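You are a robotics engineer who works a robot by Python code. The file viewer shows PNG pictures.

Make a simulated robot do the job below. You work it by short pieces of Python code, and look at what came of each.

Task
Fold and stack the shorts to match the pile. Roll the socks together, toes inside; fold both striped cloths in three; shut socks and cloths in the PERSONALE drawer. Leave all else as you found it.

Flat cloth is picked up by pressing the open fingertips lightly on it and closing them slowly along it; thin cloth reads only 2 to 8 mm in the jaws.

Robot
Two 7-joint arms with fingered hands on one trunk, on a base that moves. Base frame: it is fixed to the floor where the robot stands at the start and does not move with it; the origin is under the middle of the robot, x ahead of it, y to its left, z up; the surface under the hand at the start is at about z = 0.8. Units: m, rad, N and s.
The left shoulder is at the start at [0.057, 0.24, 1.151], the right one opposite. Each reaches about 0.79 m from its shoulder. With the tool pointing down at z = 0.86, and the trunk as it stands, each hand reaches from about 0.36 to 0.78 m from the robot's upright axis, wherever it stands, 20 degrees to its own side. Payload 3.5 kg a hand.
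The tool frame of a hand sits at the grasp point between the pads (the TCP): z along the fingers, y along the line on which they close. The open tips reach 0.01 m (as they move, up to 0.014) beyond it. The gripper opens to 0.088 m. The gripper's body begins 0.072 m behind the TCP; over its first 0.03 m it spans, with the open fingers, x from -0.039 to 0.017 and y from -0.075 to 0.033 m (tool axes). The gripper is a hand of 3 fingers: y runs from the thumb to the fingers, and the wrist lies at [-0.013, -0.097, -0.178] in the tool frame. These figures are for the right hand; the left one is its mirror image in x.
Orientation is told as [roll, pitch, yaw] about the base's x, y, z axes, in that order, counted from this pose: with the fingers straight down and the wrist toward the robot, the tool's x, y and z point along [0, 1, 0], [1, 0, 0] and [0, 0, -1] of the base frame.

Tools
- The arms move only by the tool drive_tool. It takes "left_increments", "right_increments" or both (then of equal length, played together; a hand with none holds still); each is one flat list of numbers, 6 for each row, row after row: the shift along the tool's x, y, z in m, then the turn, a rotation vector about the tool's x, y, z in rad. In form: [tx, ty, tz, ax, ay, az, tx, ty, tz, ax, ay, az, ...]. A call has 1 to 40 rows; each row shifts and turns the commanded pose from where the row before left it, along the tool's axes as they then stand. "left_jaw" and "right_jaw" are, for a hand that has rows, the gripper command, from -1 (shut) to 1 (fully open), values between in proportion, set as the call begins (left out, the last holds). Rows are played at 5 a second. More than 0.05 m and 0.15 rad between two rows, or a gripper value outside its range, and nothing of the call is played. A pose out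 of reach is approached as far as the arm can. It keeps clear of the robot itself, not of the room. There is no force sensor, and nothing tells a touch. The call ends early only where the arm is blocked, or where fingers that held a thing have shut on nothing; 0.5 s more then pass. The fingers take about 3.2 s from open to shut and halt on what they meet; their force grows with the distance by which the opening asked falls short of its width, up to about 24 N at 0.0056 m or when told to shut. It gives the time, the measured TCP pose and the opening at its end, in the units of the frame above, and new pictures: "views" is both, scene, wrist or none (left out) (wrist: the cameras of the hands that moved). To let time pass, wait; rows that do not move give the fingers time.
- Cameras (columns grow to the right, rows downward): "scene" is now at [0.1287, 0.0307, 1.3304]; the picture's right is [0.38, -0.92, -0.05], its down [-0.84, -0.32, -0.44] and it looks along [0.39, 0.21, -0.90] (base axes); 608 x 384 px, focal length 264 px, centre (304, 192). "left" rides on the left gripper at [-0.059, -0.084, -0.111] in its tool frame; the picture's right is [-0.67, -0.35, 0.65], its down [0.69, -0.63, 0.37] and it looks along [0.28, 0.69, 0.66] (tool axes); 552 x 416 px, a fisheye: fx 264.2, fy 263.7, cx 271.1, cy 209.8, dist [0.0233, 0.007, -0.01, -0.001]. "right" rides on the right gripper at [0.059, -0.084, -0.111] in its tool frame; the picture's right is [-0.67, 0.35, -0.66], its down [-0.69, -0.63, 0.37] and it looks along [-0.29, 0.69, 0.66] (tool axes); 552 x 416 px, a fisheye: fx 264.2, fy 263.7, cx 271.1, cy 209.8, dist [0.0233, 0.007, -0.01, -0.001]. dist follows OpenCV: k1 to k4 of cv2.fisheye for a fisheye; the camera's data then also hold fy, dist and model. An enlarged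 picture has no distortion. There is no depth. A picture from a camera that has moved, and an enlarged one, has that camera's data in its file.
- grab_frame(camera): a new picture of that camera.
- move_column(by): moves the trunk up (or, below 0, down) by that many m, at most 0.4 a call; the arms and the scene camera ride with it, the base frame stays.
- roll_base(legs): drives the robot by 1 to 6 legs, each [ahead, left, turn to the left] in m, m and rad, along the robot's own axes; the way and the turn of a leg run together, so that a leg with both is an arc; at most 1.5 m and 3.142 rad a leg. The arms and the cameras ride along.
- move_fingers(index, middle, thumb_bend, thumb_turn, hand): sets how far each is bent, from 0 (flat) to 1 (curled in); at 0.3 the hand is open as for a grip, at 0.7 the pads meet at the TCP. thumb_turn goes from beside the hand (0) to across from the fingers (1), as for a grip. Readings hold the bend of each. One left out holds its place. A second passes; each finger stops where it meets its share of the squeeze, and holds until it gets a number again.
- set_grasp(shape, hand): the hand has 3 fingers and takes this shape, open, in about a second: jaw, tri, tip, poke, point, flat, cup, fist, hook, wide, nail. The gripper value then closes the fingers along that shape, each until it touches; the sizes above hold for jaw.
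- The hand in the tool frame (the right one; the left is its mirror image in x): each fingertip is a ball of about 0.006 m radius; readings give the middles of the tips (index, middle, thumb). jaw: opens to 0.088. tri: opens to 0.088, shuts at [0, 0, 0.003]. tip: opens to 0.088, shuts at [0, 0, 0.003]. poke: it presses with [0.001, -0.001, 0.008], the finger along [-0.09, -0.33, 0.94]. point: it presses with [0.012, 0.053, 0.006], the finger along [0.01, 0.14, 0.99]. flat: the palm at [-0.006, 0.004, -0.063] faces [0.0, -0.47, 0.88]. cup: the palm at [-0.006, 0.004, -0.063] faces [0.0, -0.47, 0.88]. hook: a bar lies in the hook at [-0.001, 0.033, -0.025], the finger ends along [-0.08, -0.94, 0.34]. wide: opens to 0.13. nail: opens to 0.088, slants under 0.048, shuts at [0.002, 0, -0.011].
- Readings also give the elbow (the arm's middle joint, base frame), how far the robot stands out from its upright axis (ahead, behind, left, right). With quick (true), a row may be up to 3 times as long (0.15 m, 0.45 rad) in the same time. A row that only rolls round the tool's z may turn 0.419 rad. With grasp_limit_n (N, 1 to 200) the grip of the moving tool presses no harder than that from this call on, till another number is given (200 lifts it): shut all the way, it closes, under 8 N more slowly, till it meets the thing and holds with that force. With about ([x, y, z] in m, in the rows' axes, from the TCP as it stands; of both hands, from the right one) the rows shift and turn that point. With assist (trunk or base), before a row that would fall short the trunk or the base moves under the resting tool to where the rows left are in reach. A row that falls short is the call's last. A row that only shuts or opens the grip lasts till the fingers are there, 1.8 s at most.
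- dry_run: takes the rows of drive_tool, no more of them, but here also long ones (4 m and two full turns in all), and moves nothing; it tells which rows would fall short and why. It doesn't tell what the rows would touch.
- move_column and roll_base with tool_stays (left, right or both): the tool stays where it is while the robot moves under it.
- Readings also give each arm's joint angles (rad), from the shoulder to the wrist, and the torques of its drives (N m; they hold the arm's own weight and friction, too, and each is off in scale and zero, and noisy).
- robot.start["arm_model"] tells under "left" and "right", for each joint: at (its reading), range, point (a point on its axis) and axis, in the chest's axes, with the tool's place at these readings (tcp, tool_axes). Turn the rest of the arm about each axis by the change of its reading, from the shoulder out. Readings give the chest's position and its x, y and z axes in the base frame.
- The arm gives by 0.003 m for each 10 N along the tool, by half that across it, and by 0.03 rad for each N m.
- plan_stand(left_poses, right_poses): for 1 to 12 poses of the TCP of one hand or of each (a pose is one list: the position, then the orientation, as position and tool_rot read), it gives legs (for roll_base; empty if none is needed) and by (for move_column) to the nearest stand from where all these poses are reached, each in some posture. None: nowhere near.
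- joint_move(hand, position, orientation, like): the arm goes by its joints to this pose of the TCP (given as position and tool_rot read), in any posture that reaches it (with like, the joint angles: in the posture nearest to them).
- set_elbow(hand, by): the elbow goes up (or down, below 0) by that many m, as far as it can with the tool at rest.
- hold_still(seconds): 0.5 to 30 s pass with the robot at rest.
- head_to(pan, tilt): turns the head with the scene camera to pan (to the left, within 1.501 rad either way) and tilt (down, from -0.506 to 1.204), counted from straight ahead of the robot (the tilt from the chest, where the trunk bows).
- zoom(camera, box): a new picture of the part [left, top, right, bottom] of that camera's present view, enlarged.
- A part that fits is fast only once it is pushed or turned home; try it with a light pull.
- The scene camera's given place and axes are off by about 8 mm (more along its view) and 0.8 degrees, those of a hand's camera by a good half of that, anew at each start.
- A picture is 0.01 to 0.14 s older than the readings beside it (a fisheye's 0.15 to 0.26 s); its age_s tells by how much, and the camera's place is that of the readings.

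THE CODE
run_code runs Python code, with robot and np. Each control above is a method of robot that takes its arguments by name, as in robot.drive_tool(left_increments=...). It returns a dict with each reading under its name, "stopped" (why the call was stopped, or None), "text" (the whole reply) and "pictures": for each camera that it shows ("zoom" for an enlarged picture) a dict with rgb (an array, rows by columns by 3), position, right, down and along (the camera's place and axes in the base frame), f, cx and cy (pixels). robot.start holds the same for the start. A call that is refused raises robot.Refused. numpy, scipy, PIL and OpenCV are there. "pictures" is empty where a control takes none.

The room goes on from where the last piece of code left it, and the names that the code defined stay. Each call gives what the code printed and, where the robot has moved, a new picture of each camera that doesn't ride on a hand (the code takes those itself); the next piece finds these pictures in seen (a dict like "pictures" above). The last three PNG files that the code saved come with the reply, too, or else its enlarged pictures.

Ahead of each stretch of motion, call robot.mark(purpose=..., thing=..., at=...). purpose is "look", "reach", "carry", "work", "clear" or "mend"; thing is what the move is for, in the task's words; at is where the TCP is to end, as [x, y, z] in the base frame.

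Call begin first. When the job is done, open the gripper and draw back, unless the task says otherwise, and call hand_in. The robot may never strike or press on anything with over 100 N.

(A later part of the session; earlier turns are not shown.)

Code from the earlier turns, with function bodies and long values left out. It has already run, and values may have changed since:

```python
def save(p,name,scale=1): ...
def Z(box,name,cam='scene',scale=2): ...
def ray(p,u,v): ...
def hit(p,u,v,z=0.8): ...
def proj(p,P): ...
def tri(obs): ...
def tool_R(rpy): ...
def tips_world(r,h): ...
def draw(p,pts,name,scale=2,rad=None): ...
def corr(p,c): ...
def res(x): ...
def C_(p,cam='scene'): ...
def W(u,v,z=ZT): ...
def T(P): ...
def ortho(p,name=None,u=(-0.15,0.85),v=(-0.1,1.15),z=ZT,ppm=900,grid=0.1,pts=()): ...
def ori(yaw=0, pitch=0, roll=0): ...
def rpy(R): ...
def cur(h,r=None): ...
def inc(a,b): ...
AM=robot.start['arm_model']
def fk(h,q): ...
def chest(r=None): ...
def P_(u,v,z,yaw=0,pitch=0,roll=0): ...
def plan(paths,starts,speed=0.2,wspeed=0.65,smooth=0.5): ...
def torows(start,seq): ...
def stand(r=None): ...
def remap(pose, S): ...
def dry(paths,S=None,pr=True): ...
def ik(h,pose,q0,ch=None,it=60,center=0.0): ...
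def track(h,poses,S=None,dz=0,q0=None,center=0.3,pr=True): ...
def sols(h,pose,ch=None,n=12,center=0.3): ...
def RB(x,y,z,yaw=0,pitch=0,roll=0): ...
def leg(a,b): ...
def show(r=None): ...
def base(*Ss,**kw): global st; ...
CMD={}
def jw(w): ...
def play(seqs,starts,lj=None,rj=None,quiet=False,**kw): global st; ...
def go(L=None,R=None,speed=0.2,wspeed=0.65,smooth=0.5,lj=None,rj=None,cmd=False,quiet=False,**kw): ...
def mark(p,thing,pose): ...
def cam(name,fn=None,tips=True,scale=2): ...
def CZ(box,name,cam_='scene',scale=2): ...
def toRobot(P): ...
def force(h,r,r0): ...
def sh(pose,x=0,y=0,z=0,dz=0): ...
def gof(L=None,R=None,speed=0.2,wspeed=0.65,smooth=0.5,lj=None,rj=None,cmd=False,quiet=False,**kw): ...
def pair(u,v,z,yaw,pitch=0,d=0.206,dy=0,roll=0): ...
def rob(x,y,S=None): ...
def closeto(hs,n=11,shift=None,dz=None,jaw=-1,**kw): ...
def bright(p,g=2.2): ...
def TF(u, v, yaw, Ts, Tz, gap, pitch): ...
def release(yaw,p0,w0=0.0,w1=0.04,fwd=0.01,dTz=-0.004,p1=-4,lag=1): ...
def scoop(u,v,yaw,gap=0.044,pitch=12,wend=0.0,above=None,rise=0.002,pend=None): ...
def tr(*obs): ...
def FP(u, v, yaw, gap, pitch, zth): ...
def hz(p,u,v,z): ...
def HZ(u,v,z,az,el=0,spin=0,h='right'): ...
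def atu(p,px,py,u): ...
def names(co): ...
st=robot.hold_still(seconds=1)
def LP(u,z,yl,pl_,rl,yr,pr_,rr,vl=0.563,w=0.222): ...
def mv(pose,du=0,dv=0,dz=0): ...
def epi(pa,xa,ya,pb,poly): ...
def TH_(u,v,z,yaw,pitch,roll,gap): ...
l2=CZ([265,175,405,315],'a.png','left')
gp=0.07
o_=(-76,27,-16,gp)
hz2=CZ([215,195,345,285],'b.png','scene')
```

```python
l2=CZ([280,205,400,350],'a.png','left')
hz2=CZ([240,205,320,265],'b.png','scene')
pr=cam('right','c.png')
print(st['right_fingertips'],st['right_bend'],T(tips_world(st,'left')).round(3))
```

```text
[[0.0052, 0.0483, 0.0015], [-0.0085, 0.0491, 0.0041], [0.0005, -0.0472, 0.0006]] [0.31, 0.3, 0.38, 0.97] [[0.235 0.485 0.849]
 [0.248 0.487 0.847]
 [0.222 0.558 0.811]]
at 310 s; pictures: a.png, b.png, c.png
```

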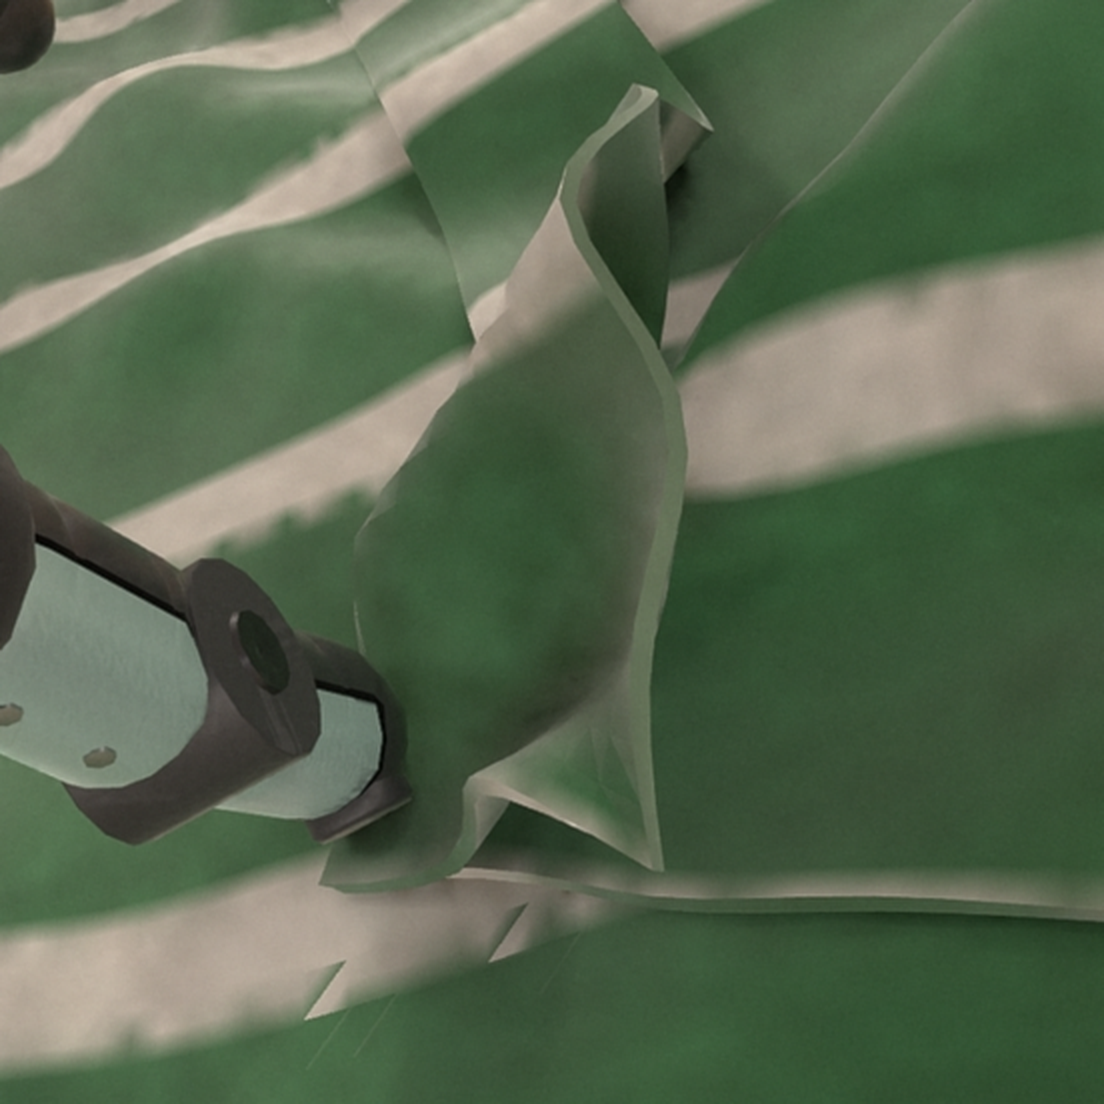

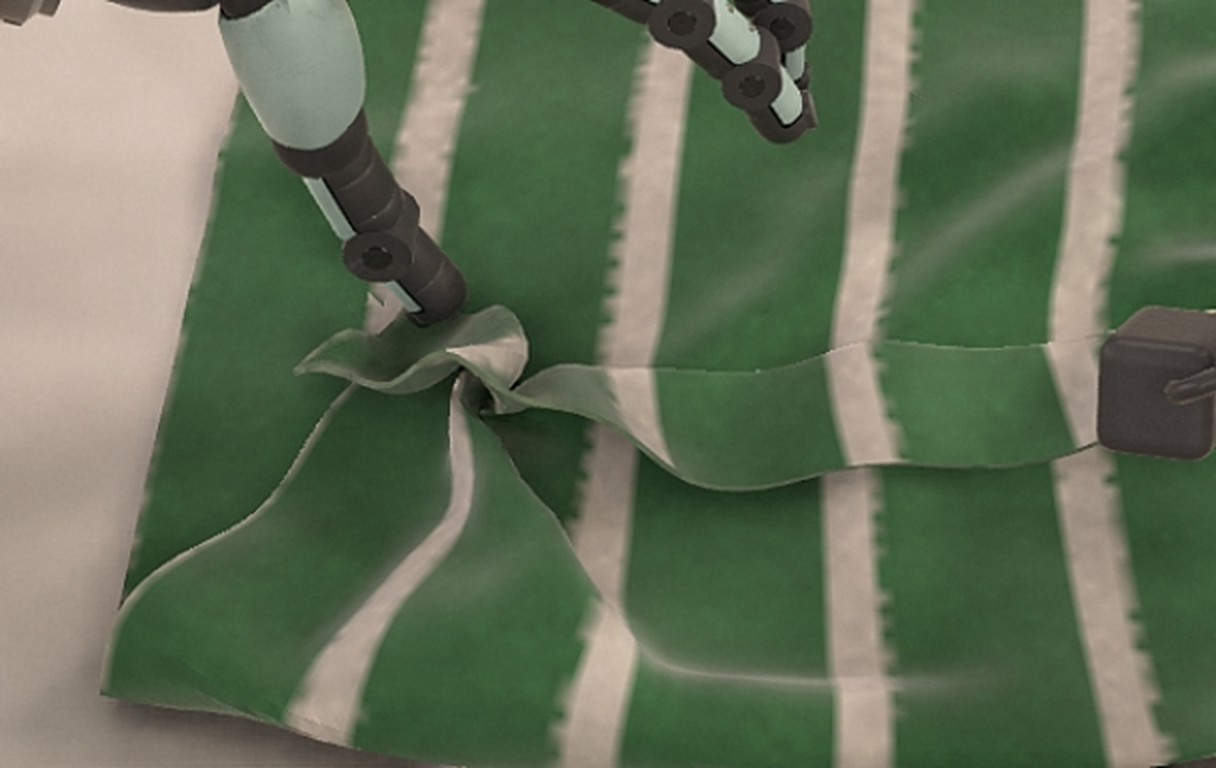

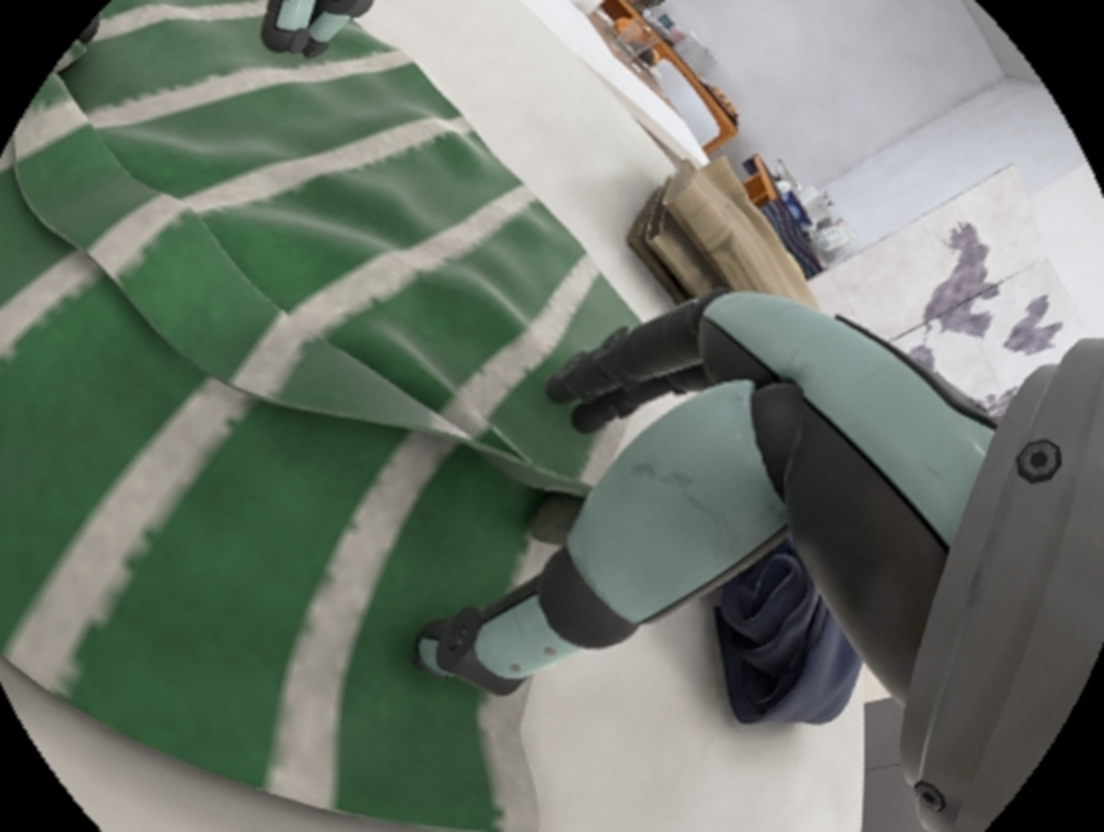

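```python
print('C',tr((l2,660,868),(hz2,296,372)),'s1',tr((l2,590,265),(hz2,447,352)))
for q in [(640,650),(680,450)]: print('edge',epi(l2,*q,hz2,[(296,372),(340,378),(390,390),(425,362),(447,352)]))
print(T(st['left_elbow']).round(3))
AX=AM['left']; p_,R_,pts_,axs_=fk('left',st['left_joint angles']); print('q7 axis in tool',(R_.T@axs_[6]).round(3))
tgt=P_(0.20,0.575,0.88,-5,0,0)
up1=mv(CMD['left'],0,0.004,0.04)
for yw,pt,rl in [(-50,35,0),(-45,25,10),(-40,40,0),(-55,20,15),(-50,30,15),(-35,30,10)]:
    mid=P_(0.19,0.56,0.90,yw,pt,rl)
    seq=plan({'left':[up1,mid,tgt]},{'left':cur('left')},speed=0.15,wspeed=0.6,smooth=0.4)['left']
    q=np.array(st['left_joint angles']); 
    t=dry({'left':seq},pr=False)
    print(yw,pt,rl,len(seq),t[:110]); track('left',[up1,mid,tgt])
```

```text
C (array([0.198, 0.581, 0.818]), array([0.0001, 0.0001])) s1 (array([0.188, 0.549, 0.835]), array([0.0011, 0.0011]))
edge (0.0, array([0.197, 0.562, 0.814]))
edge (0.0, array([0.187, 0.56 , 0.826]))
[-0.006  0.738  1.069]
q7 axis in tool [ 0.    -0.602 -0.799]
-50 35 0 18 every row is in reach
l [ 1.25  0.58 -1.18  0.7  -0.92  1.35  1.34] err 0.000 0.000 elbow [0.1  0.53 1.06] wrist [0.37 0.55 0.98]
l [ 0.99  1.09 -1.18  1.79  0.34 -0.08  0.96] err 0.000 0.000 elbow [-0.03  0.64  1.08] wrist [0.21 0.51 0.99]
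l [ 1.04  0.76 -0.91  1.76  1.09 -1.58  1.49] err 0.000 0.000 elbow [0.04 0.58 1.04] wrist [0.27 0.41 1.06]
-45 25 10 18 every row is in reach
l [ 1.25  0.58 -1.18  0.7  -0.92  1.35  1.34] err 0.000 0.000 elbow [0.1  0.53 1.06] wrist [0.37 0.55 0.98]
l [ 0.87  0.97 -0.94  1.93  0.65 -0.7   0.78] err 0.000 0.000 elbow [-0.03  0.62  1.04] wrist [0.2  0.46 1.02]
l [ 1.03  0.75 -0.9   1.76  1.09 -1.59  1.48] err 0.000 0.000 elbow [0.04 0.58 1.03] wrist [0.27 0.41 1.06]
-40 40 0 19 every row is in reach
l [ 1.25  0.58 -1.18  0.7  -0.92  1.35  1.34] err 0.000 0.000 elbow [0.1  0.53 1.06] wrist [0.37 0.55 0.98]
l [ 0.67  0.93 -0.81  1.88  0.3  -0.32  0.9 ] err 0.000 0.000 elbow [-0.07  0.62  1.  ] wrist [0.19 0.48 0.97]
l [ 1.02  0.74 -0.89  1.76  1.09 -1.6   1.48] err 0.000 0.000 elbow [0.04 0.58 1.03] wrist [0.27 0.41 1.06]
-55 20 15 18 every row is in reach
l [ 1.25  0.58 -1.18  0.7  -0.92  1.35  1.34] err 0.000 0.000 elbow [0.1  0.53 1.06] wrist [0.37 0.55 0.98]
l [ 1.03  1.03 -1.11  1.9   0.81 -0.61  0.59] err 0.000 0.000 elbow [-0.01  0.63  1.08] wrist [0.22 0.46 1.03]
l [ 1.03  0.75 -0.91  1.76  1.09 -1.59  1.48] err 0.000 0.000 elbow [0.04 0.58 1.03] wrist [0.27 0.41 1.06]
-50 30 15 19 every row is in reach
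l [ 1.25  0.58 -1.18  0.7  -0.92  1.35  1.34] err 0.000 0.000 elbow [0.1  0.53 1.06] wrist [0.37 0.55 0.98]
l [ 0.81  0.97 -0.93  1.93  0.46 -0.57  0.78] err 0.000 0.000 elbow [-0.04  0.62  1.03] wrist [0.19 0.46 1.  ]
l [ 1.02  0.74 -0.89  1.76  1.09 -1.6   1.48] err 0.000 0.000 elbow [0.04 0.58 1.03] wrist [0.27 0.41 1.06]
-35 30 10 18 every row is in reach
l [ 1.25  0.58 -1.18  0.7  -0.92  1.35  1.34] err 0.000 0.000 elbow [0.1  0.53 1.06] wrist [0.37 0.55 0.98]
l [ 0.66  0.79 -0.72  1.98  0.44 -0.9   0.89] err 0.000 0.000 elbow [-0.05  0.59  0.97] wrist [0.19 0.43 1.01]
l [ 1.01  0.74 -0.88  1.76  1.08 -1.61  1.47] err 0.000 0.000 elbow [0.04 0.58 1.03] wrist [0.27 0.41 1.06]
at 314 s; pictures: scene
```

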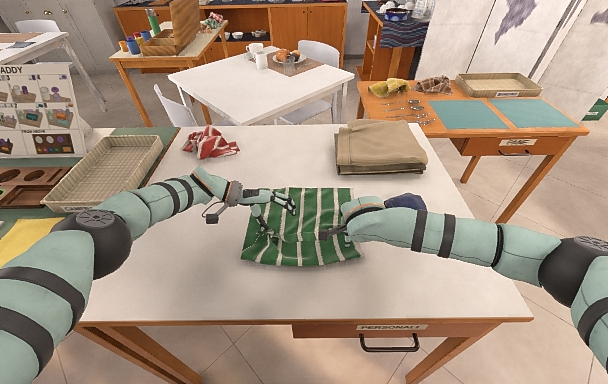

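```python
mark('mend','green striped cloth',P_(0.20,0.575,0.88))
gof([mv(CMD['left'],0.002,0.022,0.0005),mv(CMD['left'],0.0,0.03,0.035)],speed=[0.04,0.07],smooth=0.25,cmd=True)
hz2=CZ([225,190,345,280],'b.png','scene')
pl=cam('left','a.png')
```

```text
l [0.23   0.5539 0.8671] ypr [-76.   27.2 -15.9] w 0.071 q [ 1.4   0.66 -1.72  0.74 -0.33  1.32  1.12]
r [0.2124 0.3539 0.8131] ypr [-1.2  4.1 -0.4] w 0.0811 q [ 1.12  0.68 -1.22  1.63  0.86 -1.43  1.78]
stand [-0.358  0.45   0.158] chest [-0.345  0.452  1.155] t 315.8 stopped None
err {'l': array([-1.3,  1.8, -1.9])}
at 316 s; pictures: scene, b.png, a.png
```

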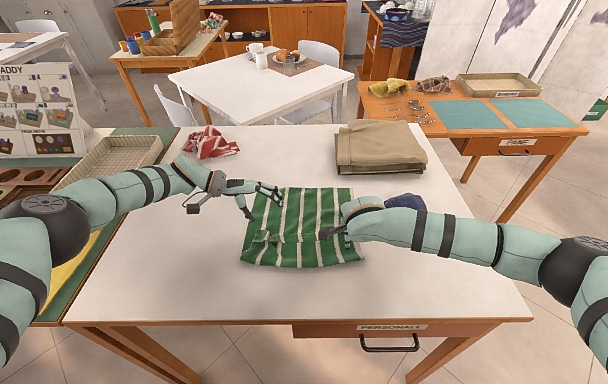

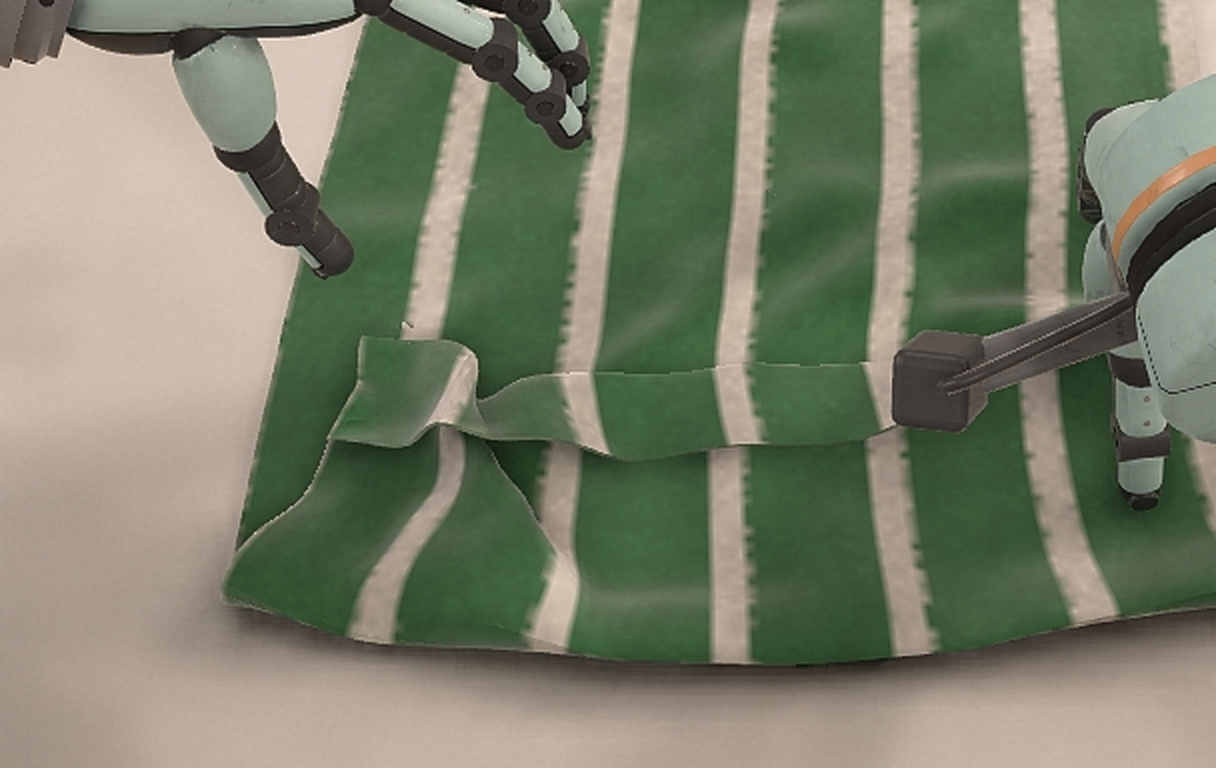

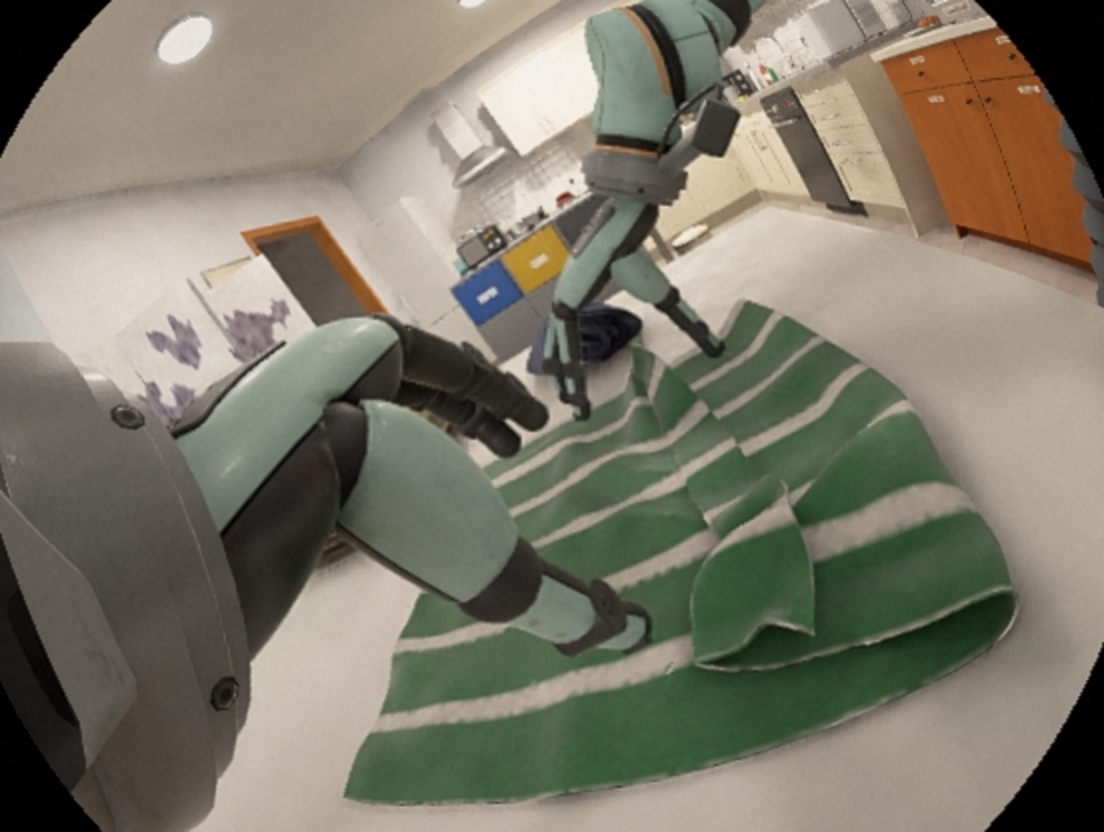

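```python
l2=CZ([330,225,440,345],'a.png','left')
hz2=CZ([240,215,305,262],'b.png','scene')
l3=CZ([270,140,380,250],'c.png','left')
```

```text
at 316 s; pictures: a.png, b.png, c.png
```

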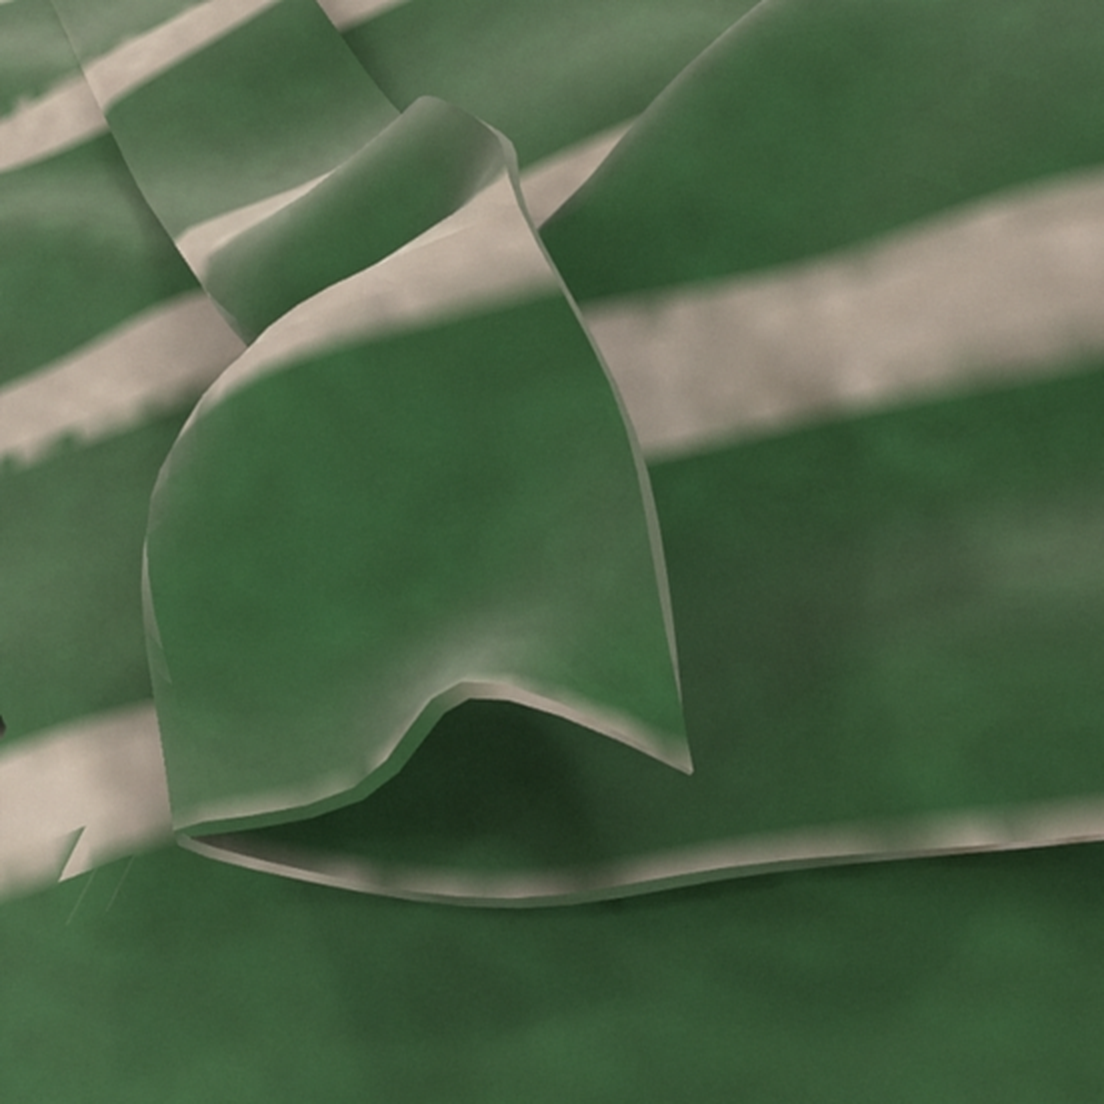

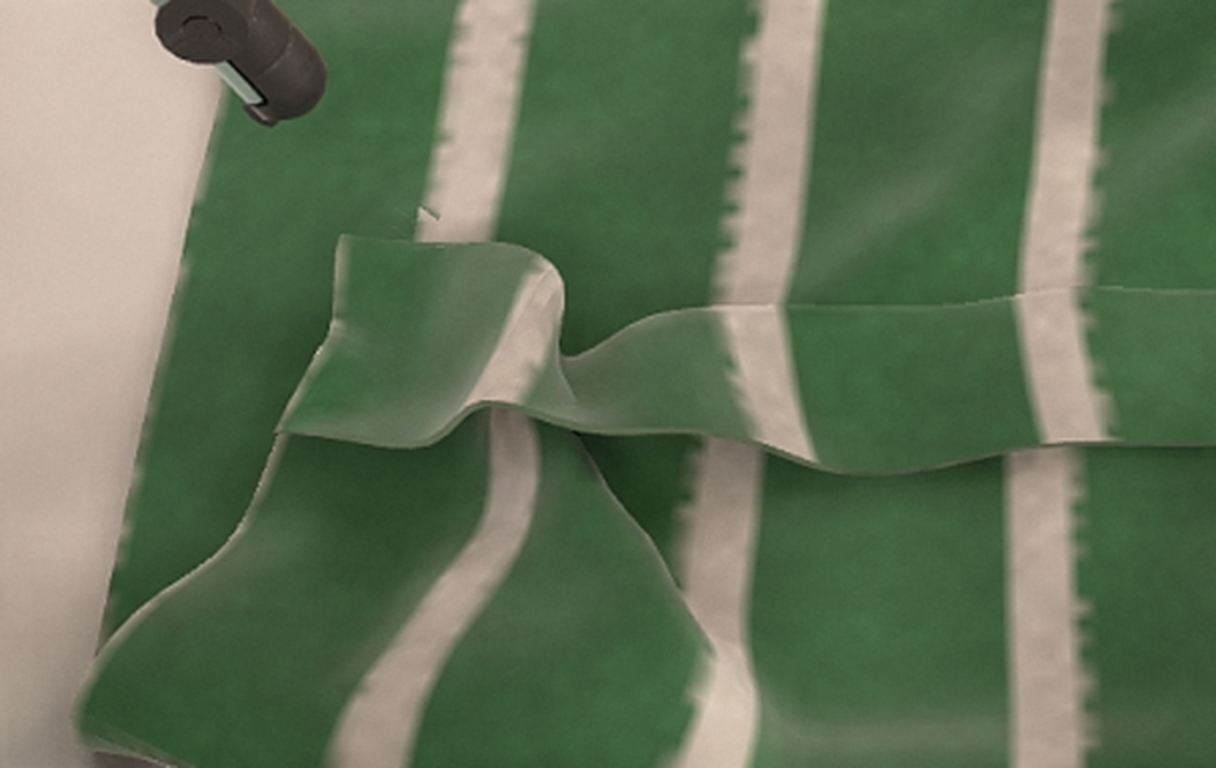

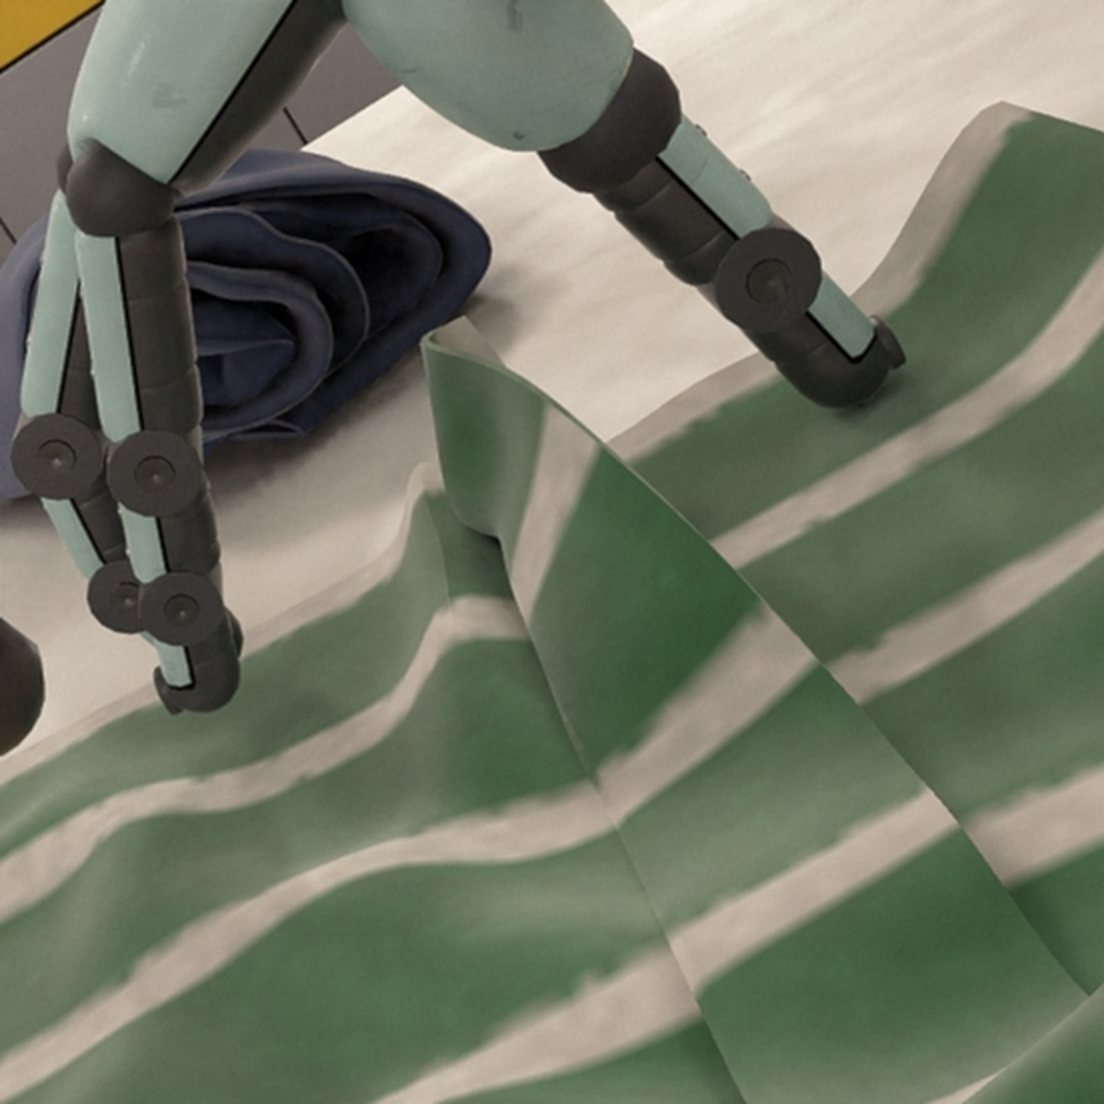

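```python
print('C',tr((l2,691,772),(hz2,277,431)),'arch',tr((l2,470,690),(hz2,333,325)),'crease end',tr((l2,177,830),(hz2,342,235)))
print('s1a',tr((l2,570,290),(hz2,465,408)),'s1b',tr((l2,515,165),(hz2,518,405)))
for q in [(675,660),(650,490)]: print('edge',epi(l2,*q,hz2,[(277,431),(350,441),(415,446),(440,435),(465,408)]))
for q in [(520,900),(800,862),(1050,840)]: print('top edge',epi(l2,*q,hz2,[(100,660),(150,600),(230,545),(260,490),(280,435)]))
print('s1 on top layer',epi(l2,650,460,hz2,[(490,415),(485,510),(440,575),(380,660)]),epi(l2,1000,385,hz2,[(490,415),(485,510),(440,575),(380,660)]))
rb=CZ([190,170,340,320],'a.png','right')
print(T(tips_world(st,'right')).round(3))
```

```text
C (array([0.18 , 0.588, 0.813]), array([0.0004, 0.0004])) arch (array([0.192, 0.581, 0.82 ]), array([0.0016, 0.0016])) crease end (array([0.214, 0.582, 0.816]), array([0.0003, 0.0003]))
s1a (array([0.172, 0.557, 0.828]), array([0.0008, 0.0008])) s1b (array([0.17 , 0.548, 0.832]), array([0.0001, 0.0001]))
edge (0.0, array([0.178, 0.579, 0.813]))
edge (0.0, array([0.173, 0.569, 0.818]))
top edge (0.0094, array([0.191, 0.589, 0.802]))
top edge (0.0, array([0.177, 0.59 , 0.806]))
top edge (0.0002, array([0.163, 0.594, 0.806]))
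s1 on top layer (0.0002, array([0.172, 0.556, 0.807])) (0.0, array([0.149, 0.564, 0.81 ]))
[[0.261 0.358 0.815]
 [0.261 0.344 0.813]
 [0.164 0.355 0.809]]
at 316 s; pictures: a.png
```

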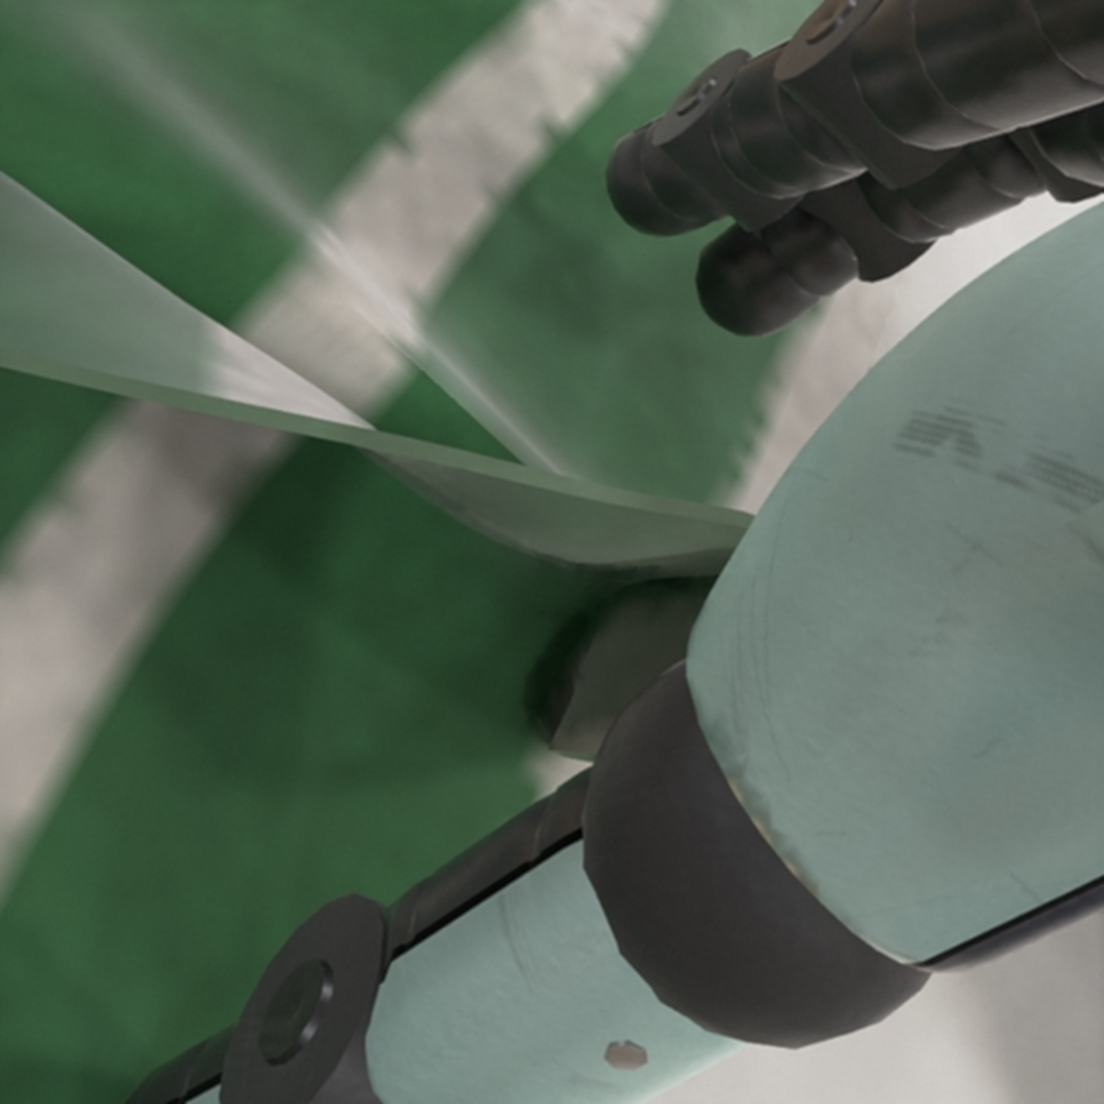

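```python
print('s5 top',tr((l3,575,420),(rb,290,415)))
print('top near corner',epi(l3,430,345,rb,[(400,435),(600,485),(750,520)]))
CMD['left']=cur('left')
gl=0.03
preL=TH_(0.150,0.564,0.835,-2,33,0,gl)
mark('mend','green striped cloth',TH_(0.181,0.564,0.814,-2,33,0,gl))
Ra=CMD['right']
Ls=[P_(0.20,0.556,0.885,-50,28,4),P_(0.172,0.562,0.875,-15,30,3),preL]
Rs=[mv(Ra,0,0,0.012),P_(0.211,0.353,0.829,-1,2,0),P_(0.211,0.353,0.8275,-1,2,0)]
gof(Ls,Rs,speed=[0.12,0.12,0.08],wspeed=0.55,smooth=0.4,lj=jw(gl),rj=jw(0.035),cmd=True)
l2=CZ([240,160,400,320],'a.png','left')
hb=CZ([215,165,395,300],'b.png','scene')
rb=CZ([170,170,320,320],'c.png','right')
```

```text
s5 top (array([0.197, 0.382, 0.829]), array([0.0005, 0.0005]))
top near corner (0.0016, array([0.21 , 0.352, 0.838]))
l [0.1658 0.5622 0.8493] ypr [-2.1 32.8  0.1] w 0.0293 q [ 0.81  0.76 -1.16  2.    0.12 -1.53  1.97]
r [0.2095 0.3524 0.8259] ypr [-1.2  2.2 -0.4] w 0.0343 q [ 1.16  0.7  -1.22  1.65  0.95 -1.46  1.77]
stand [-0.358  0.45   0.158] chest [-0.346  0.452  1.155] t 319.8 stopped None
err {'l': array([-0.1, -1.2,  0.3]), 'r': array([-1.5, -0.6, -1.6])}
at 320 s; pictures: scene, a.png, b.png, c.png
```

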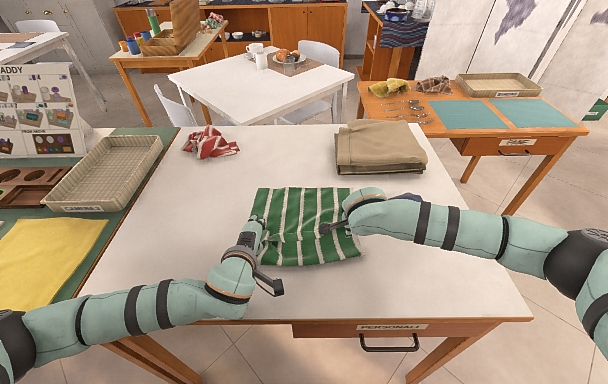

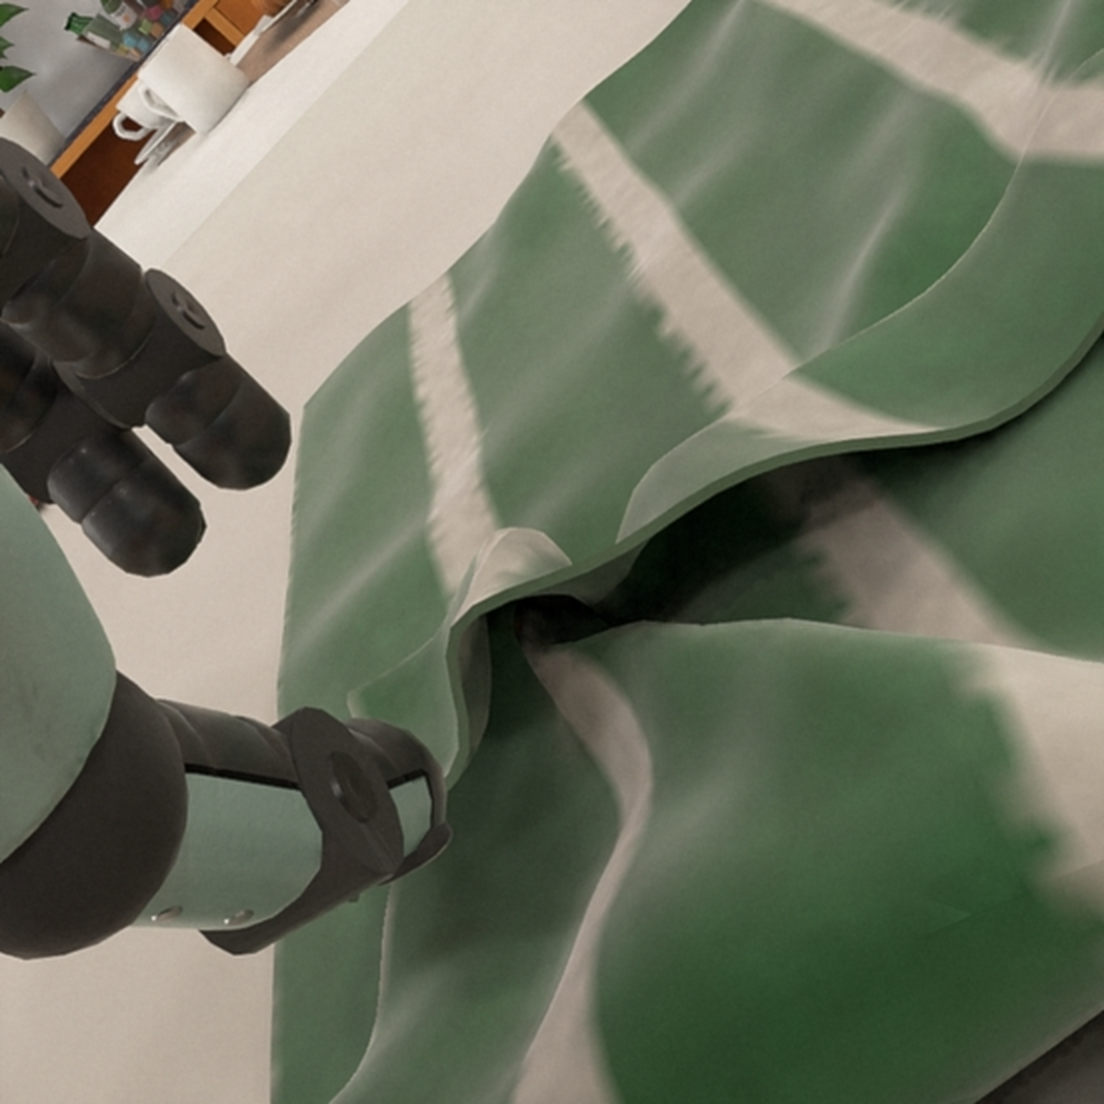

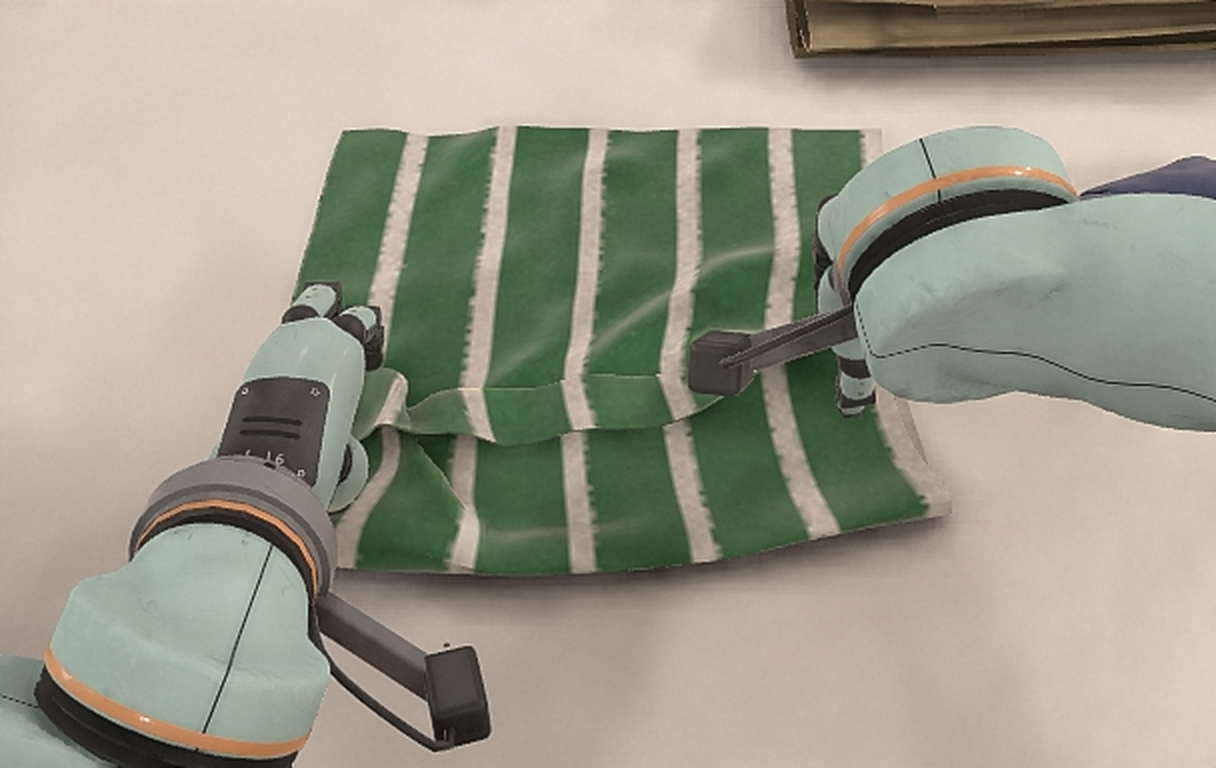

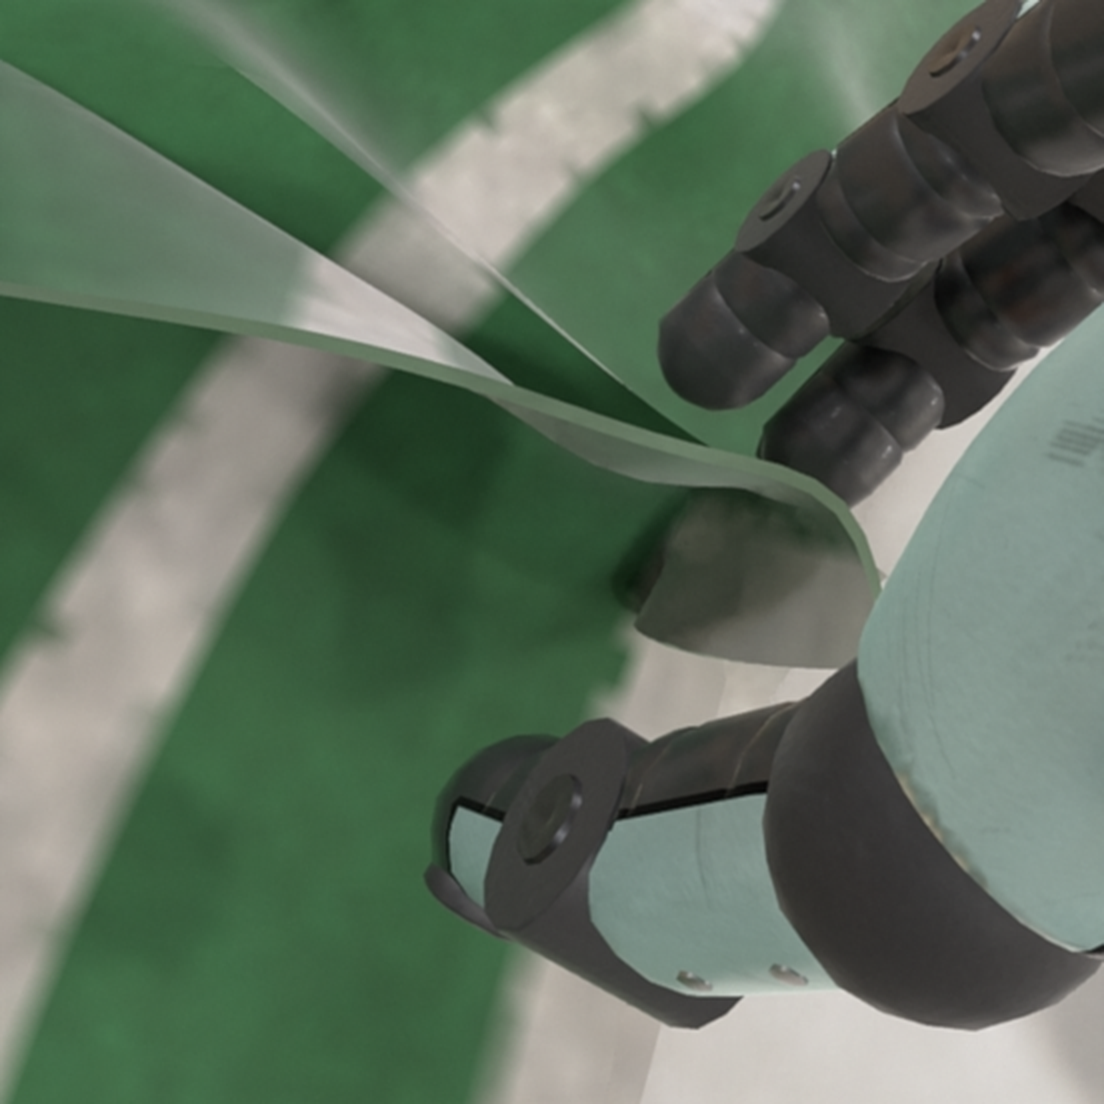

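```python
CMD['left']=cur('left'); CMD['right']=cur('right')
Ls=[TH_(0.158,0.560,0.821,-2,33,0,gl),TH_(0.168,0.559,0.8152,-2,33,0,gl),TH_(0.183,0.559,0.8152,-2,33,0,gl)]
Rs=[P_(0.209,0.356,0.826,-1,2,0),P_(0.208,0.358,0.826,-1,2,0),P_(0.208,0.358,0.826,-1,2,0)]
gof(Ls,Rs,speed=0.04,smooth=0.25,cmd=True,quiet=True)
l2=CZ([240,160,400,320],'b.png','left')
sL=[mv(CMD['left'],-0.001*min(i,4),0,-0.0004*min(i,4)) for i in range(1,9)]
play({'left':sL,'right':[CMD['right']]*8},dict(CMD),lj=-1,rj=-1,grasp_limit_n=8)
print(st['left_fingertips'],st['right_fingertips'])
l2=CZ([240,160,400,320],'a.png','left')
rb=CZ([170,170,320,320],'c.png','right')
```

```text
l [0.196  0.5587 0.8277] ypr [-1.6 33.2  0.1] w 0.0 q [ 0.85  0.71 -1.2   1.84  0.06 -1.42  2.  ]
r [0.208  0.3575 0.8262] ypr [-1.2  2.1  0.1] w 0.0 q [ 1.15  0.69 -1.22  1.65  0.94 -1.46  1.78]
stand [-0.358  0.45   0.158] chest [-0.346  0.452  1.155] t 323.5 stopped None
err {'l': array([1. , 0.3, 0.1]), 'r': array([ 0. , -0.5,  0.2])}
[[-0.0024, 0.0025, 0.0032], [0.009, -0.0011, 0.004], [0.0013, -0.0078, 0.0029]] [[0.0048, 0.0031, 0.0042], [-0.0092, 0.0017, 0.004], [0.0, -0.0077, 0.0028]]
at 324 s; pictures: scene, b.png, a.png, c.png
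```

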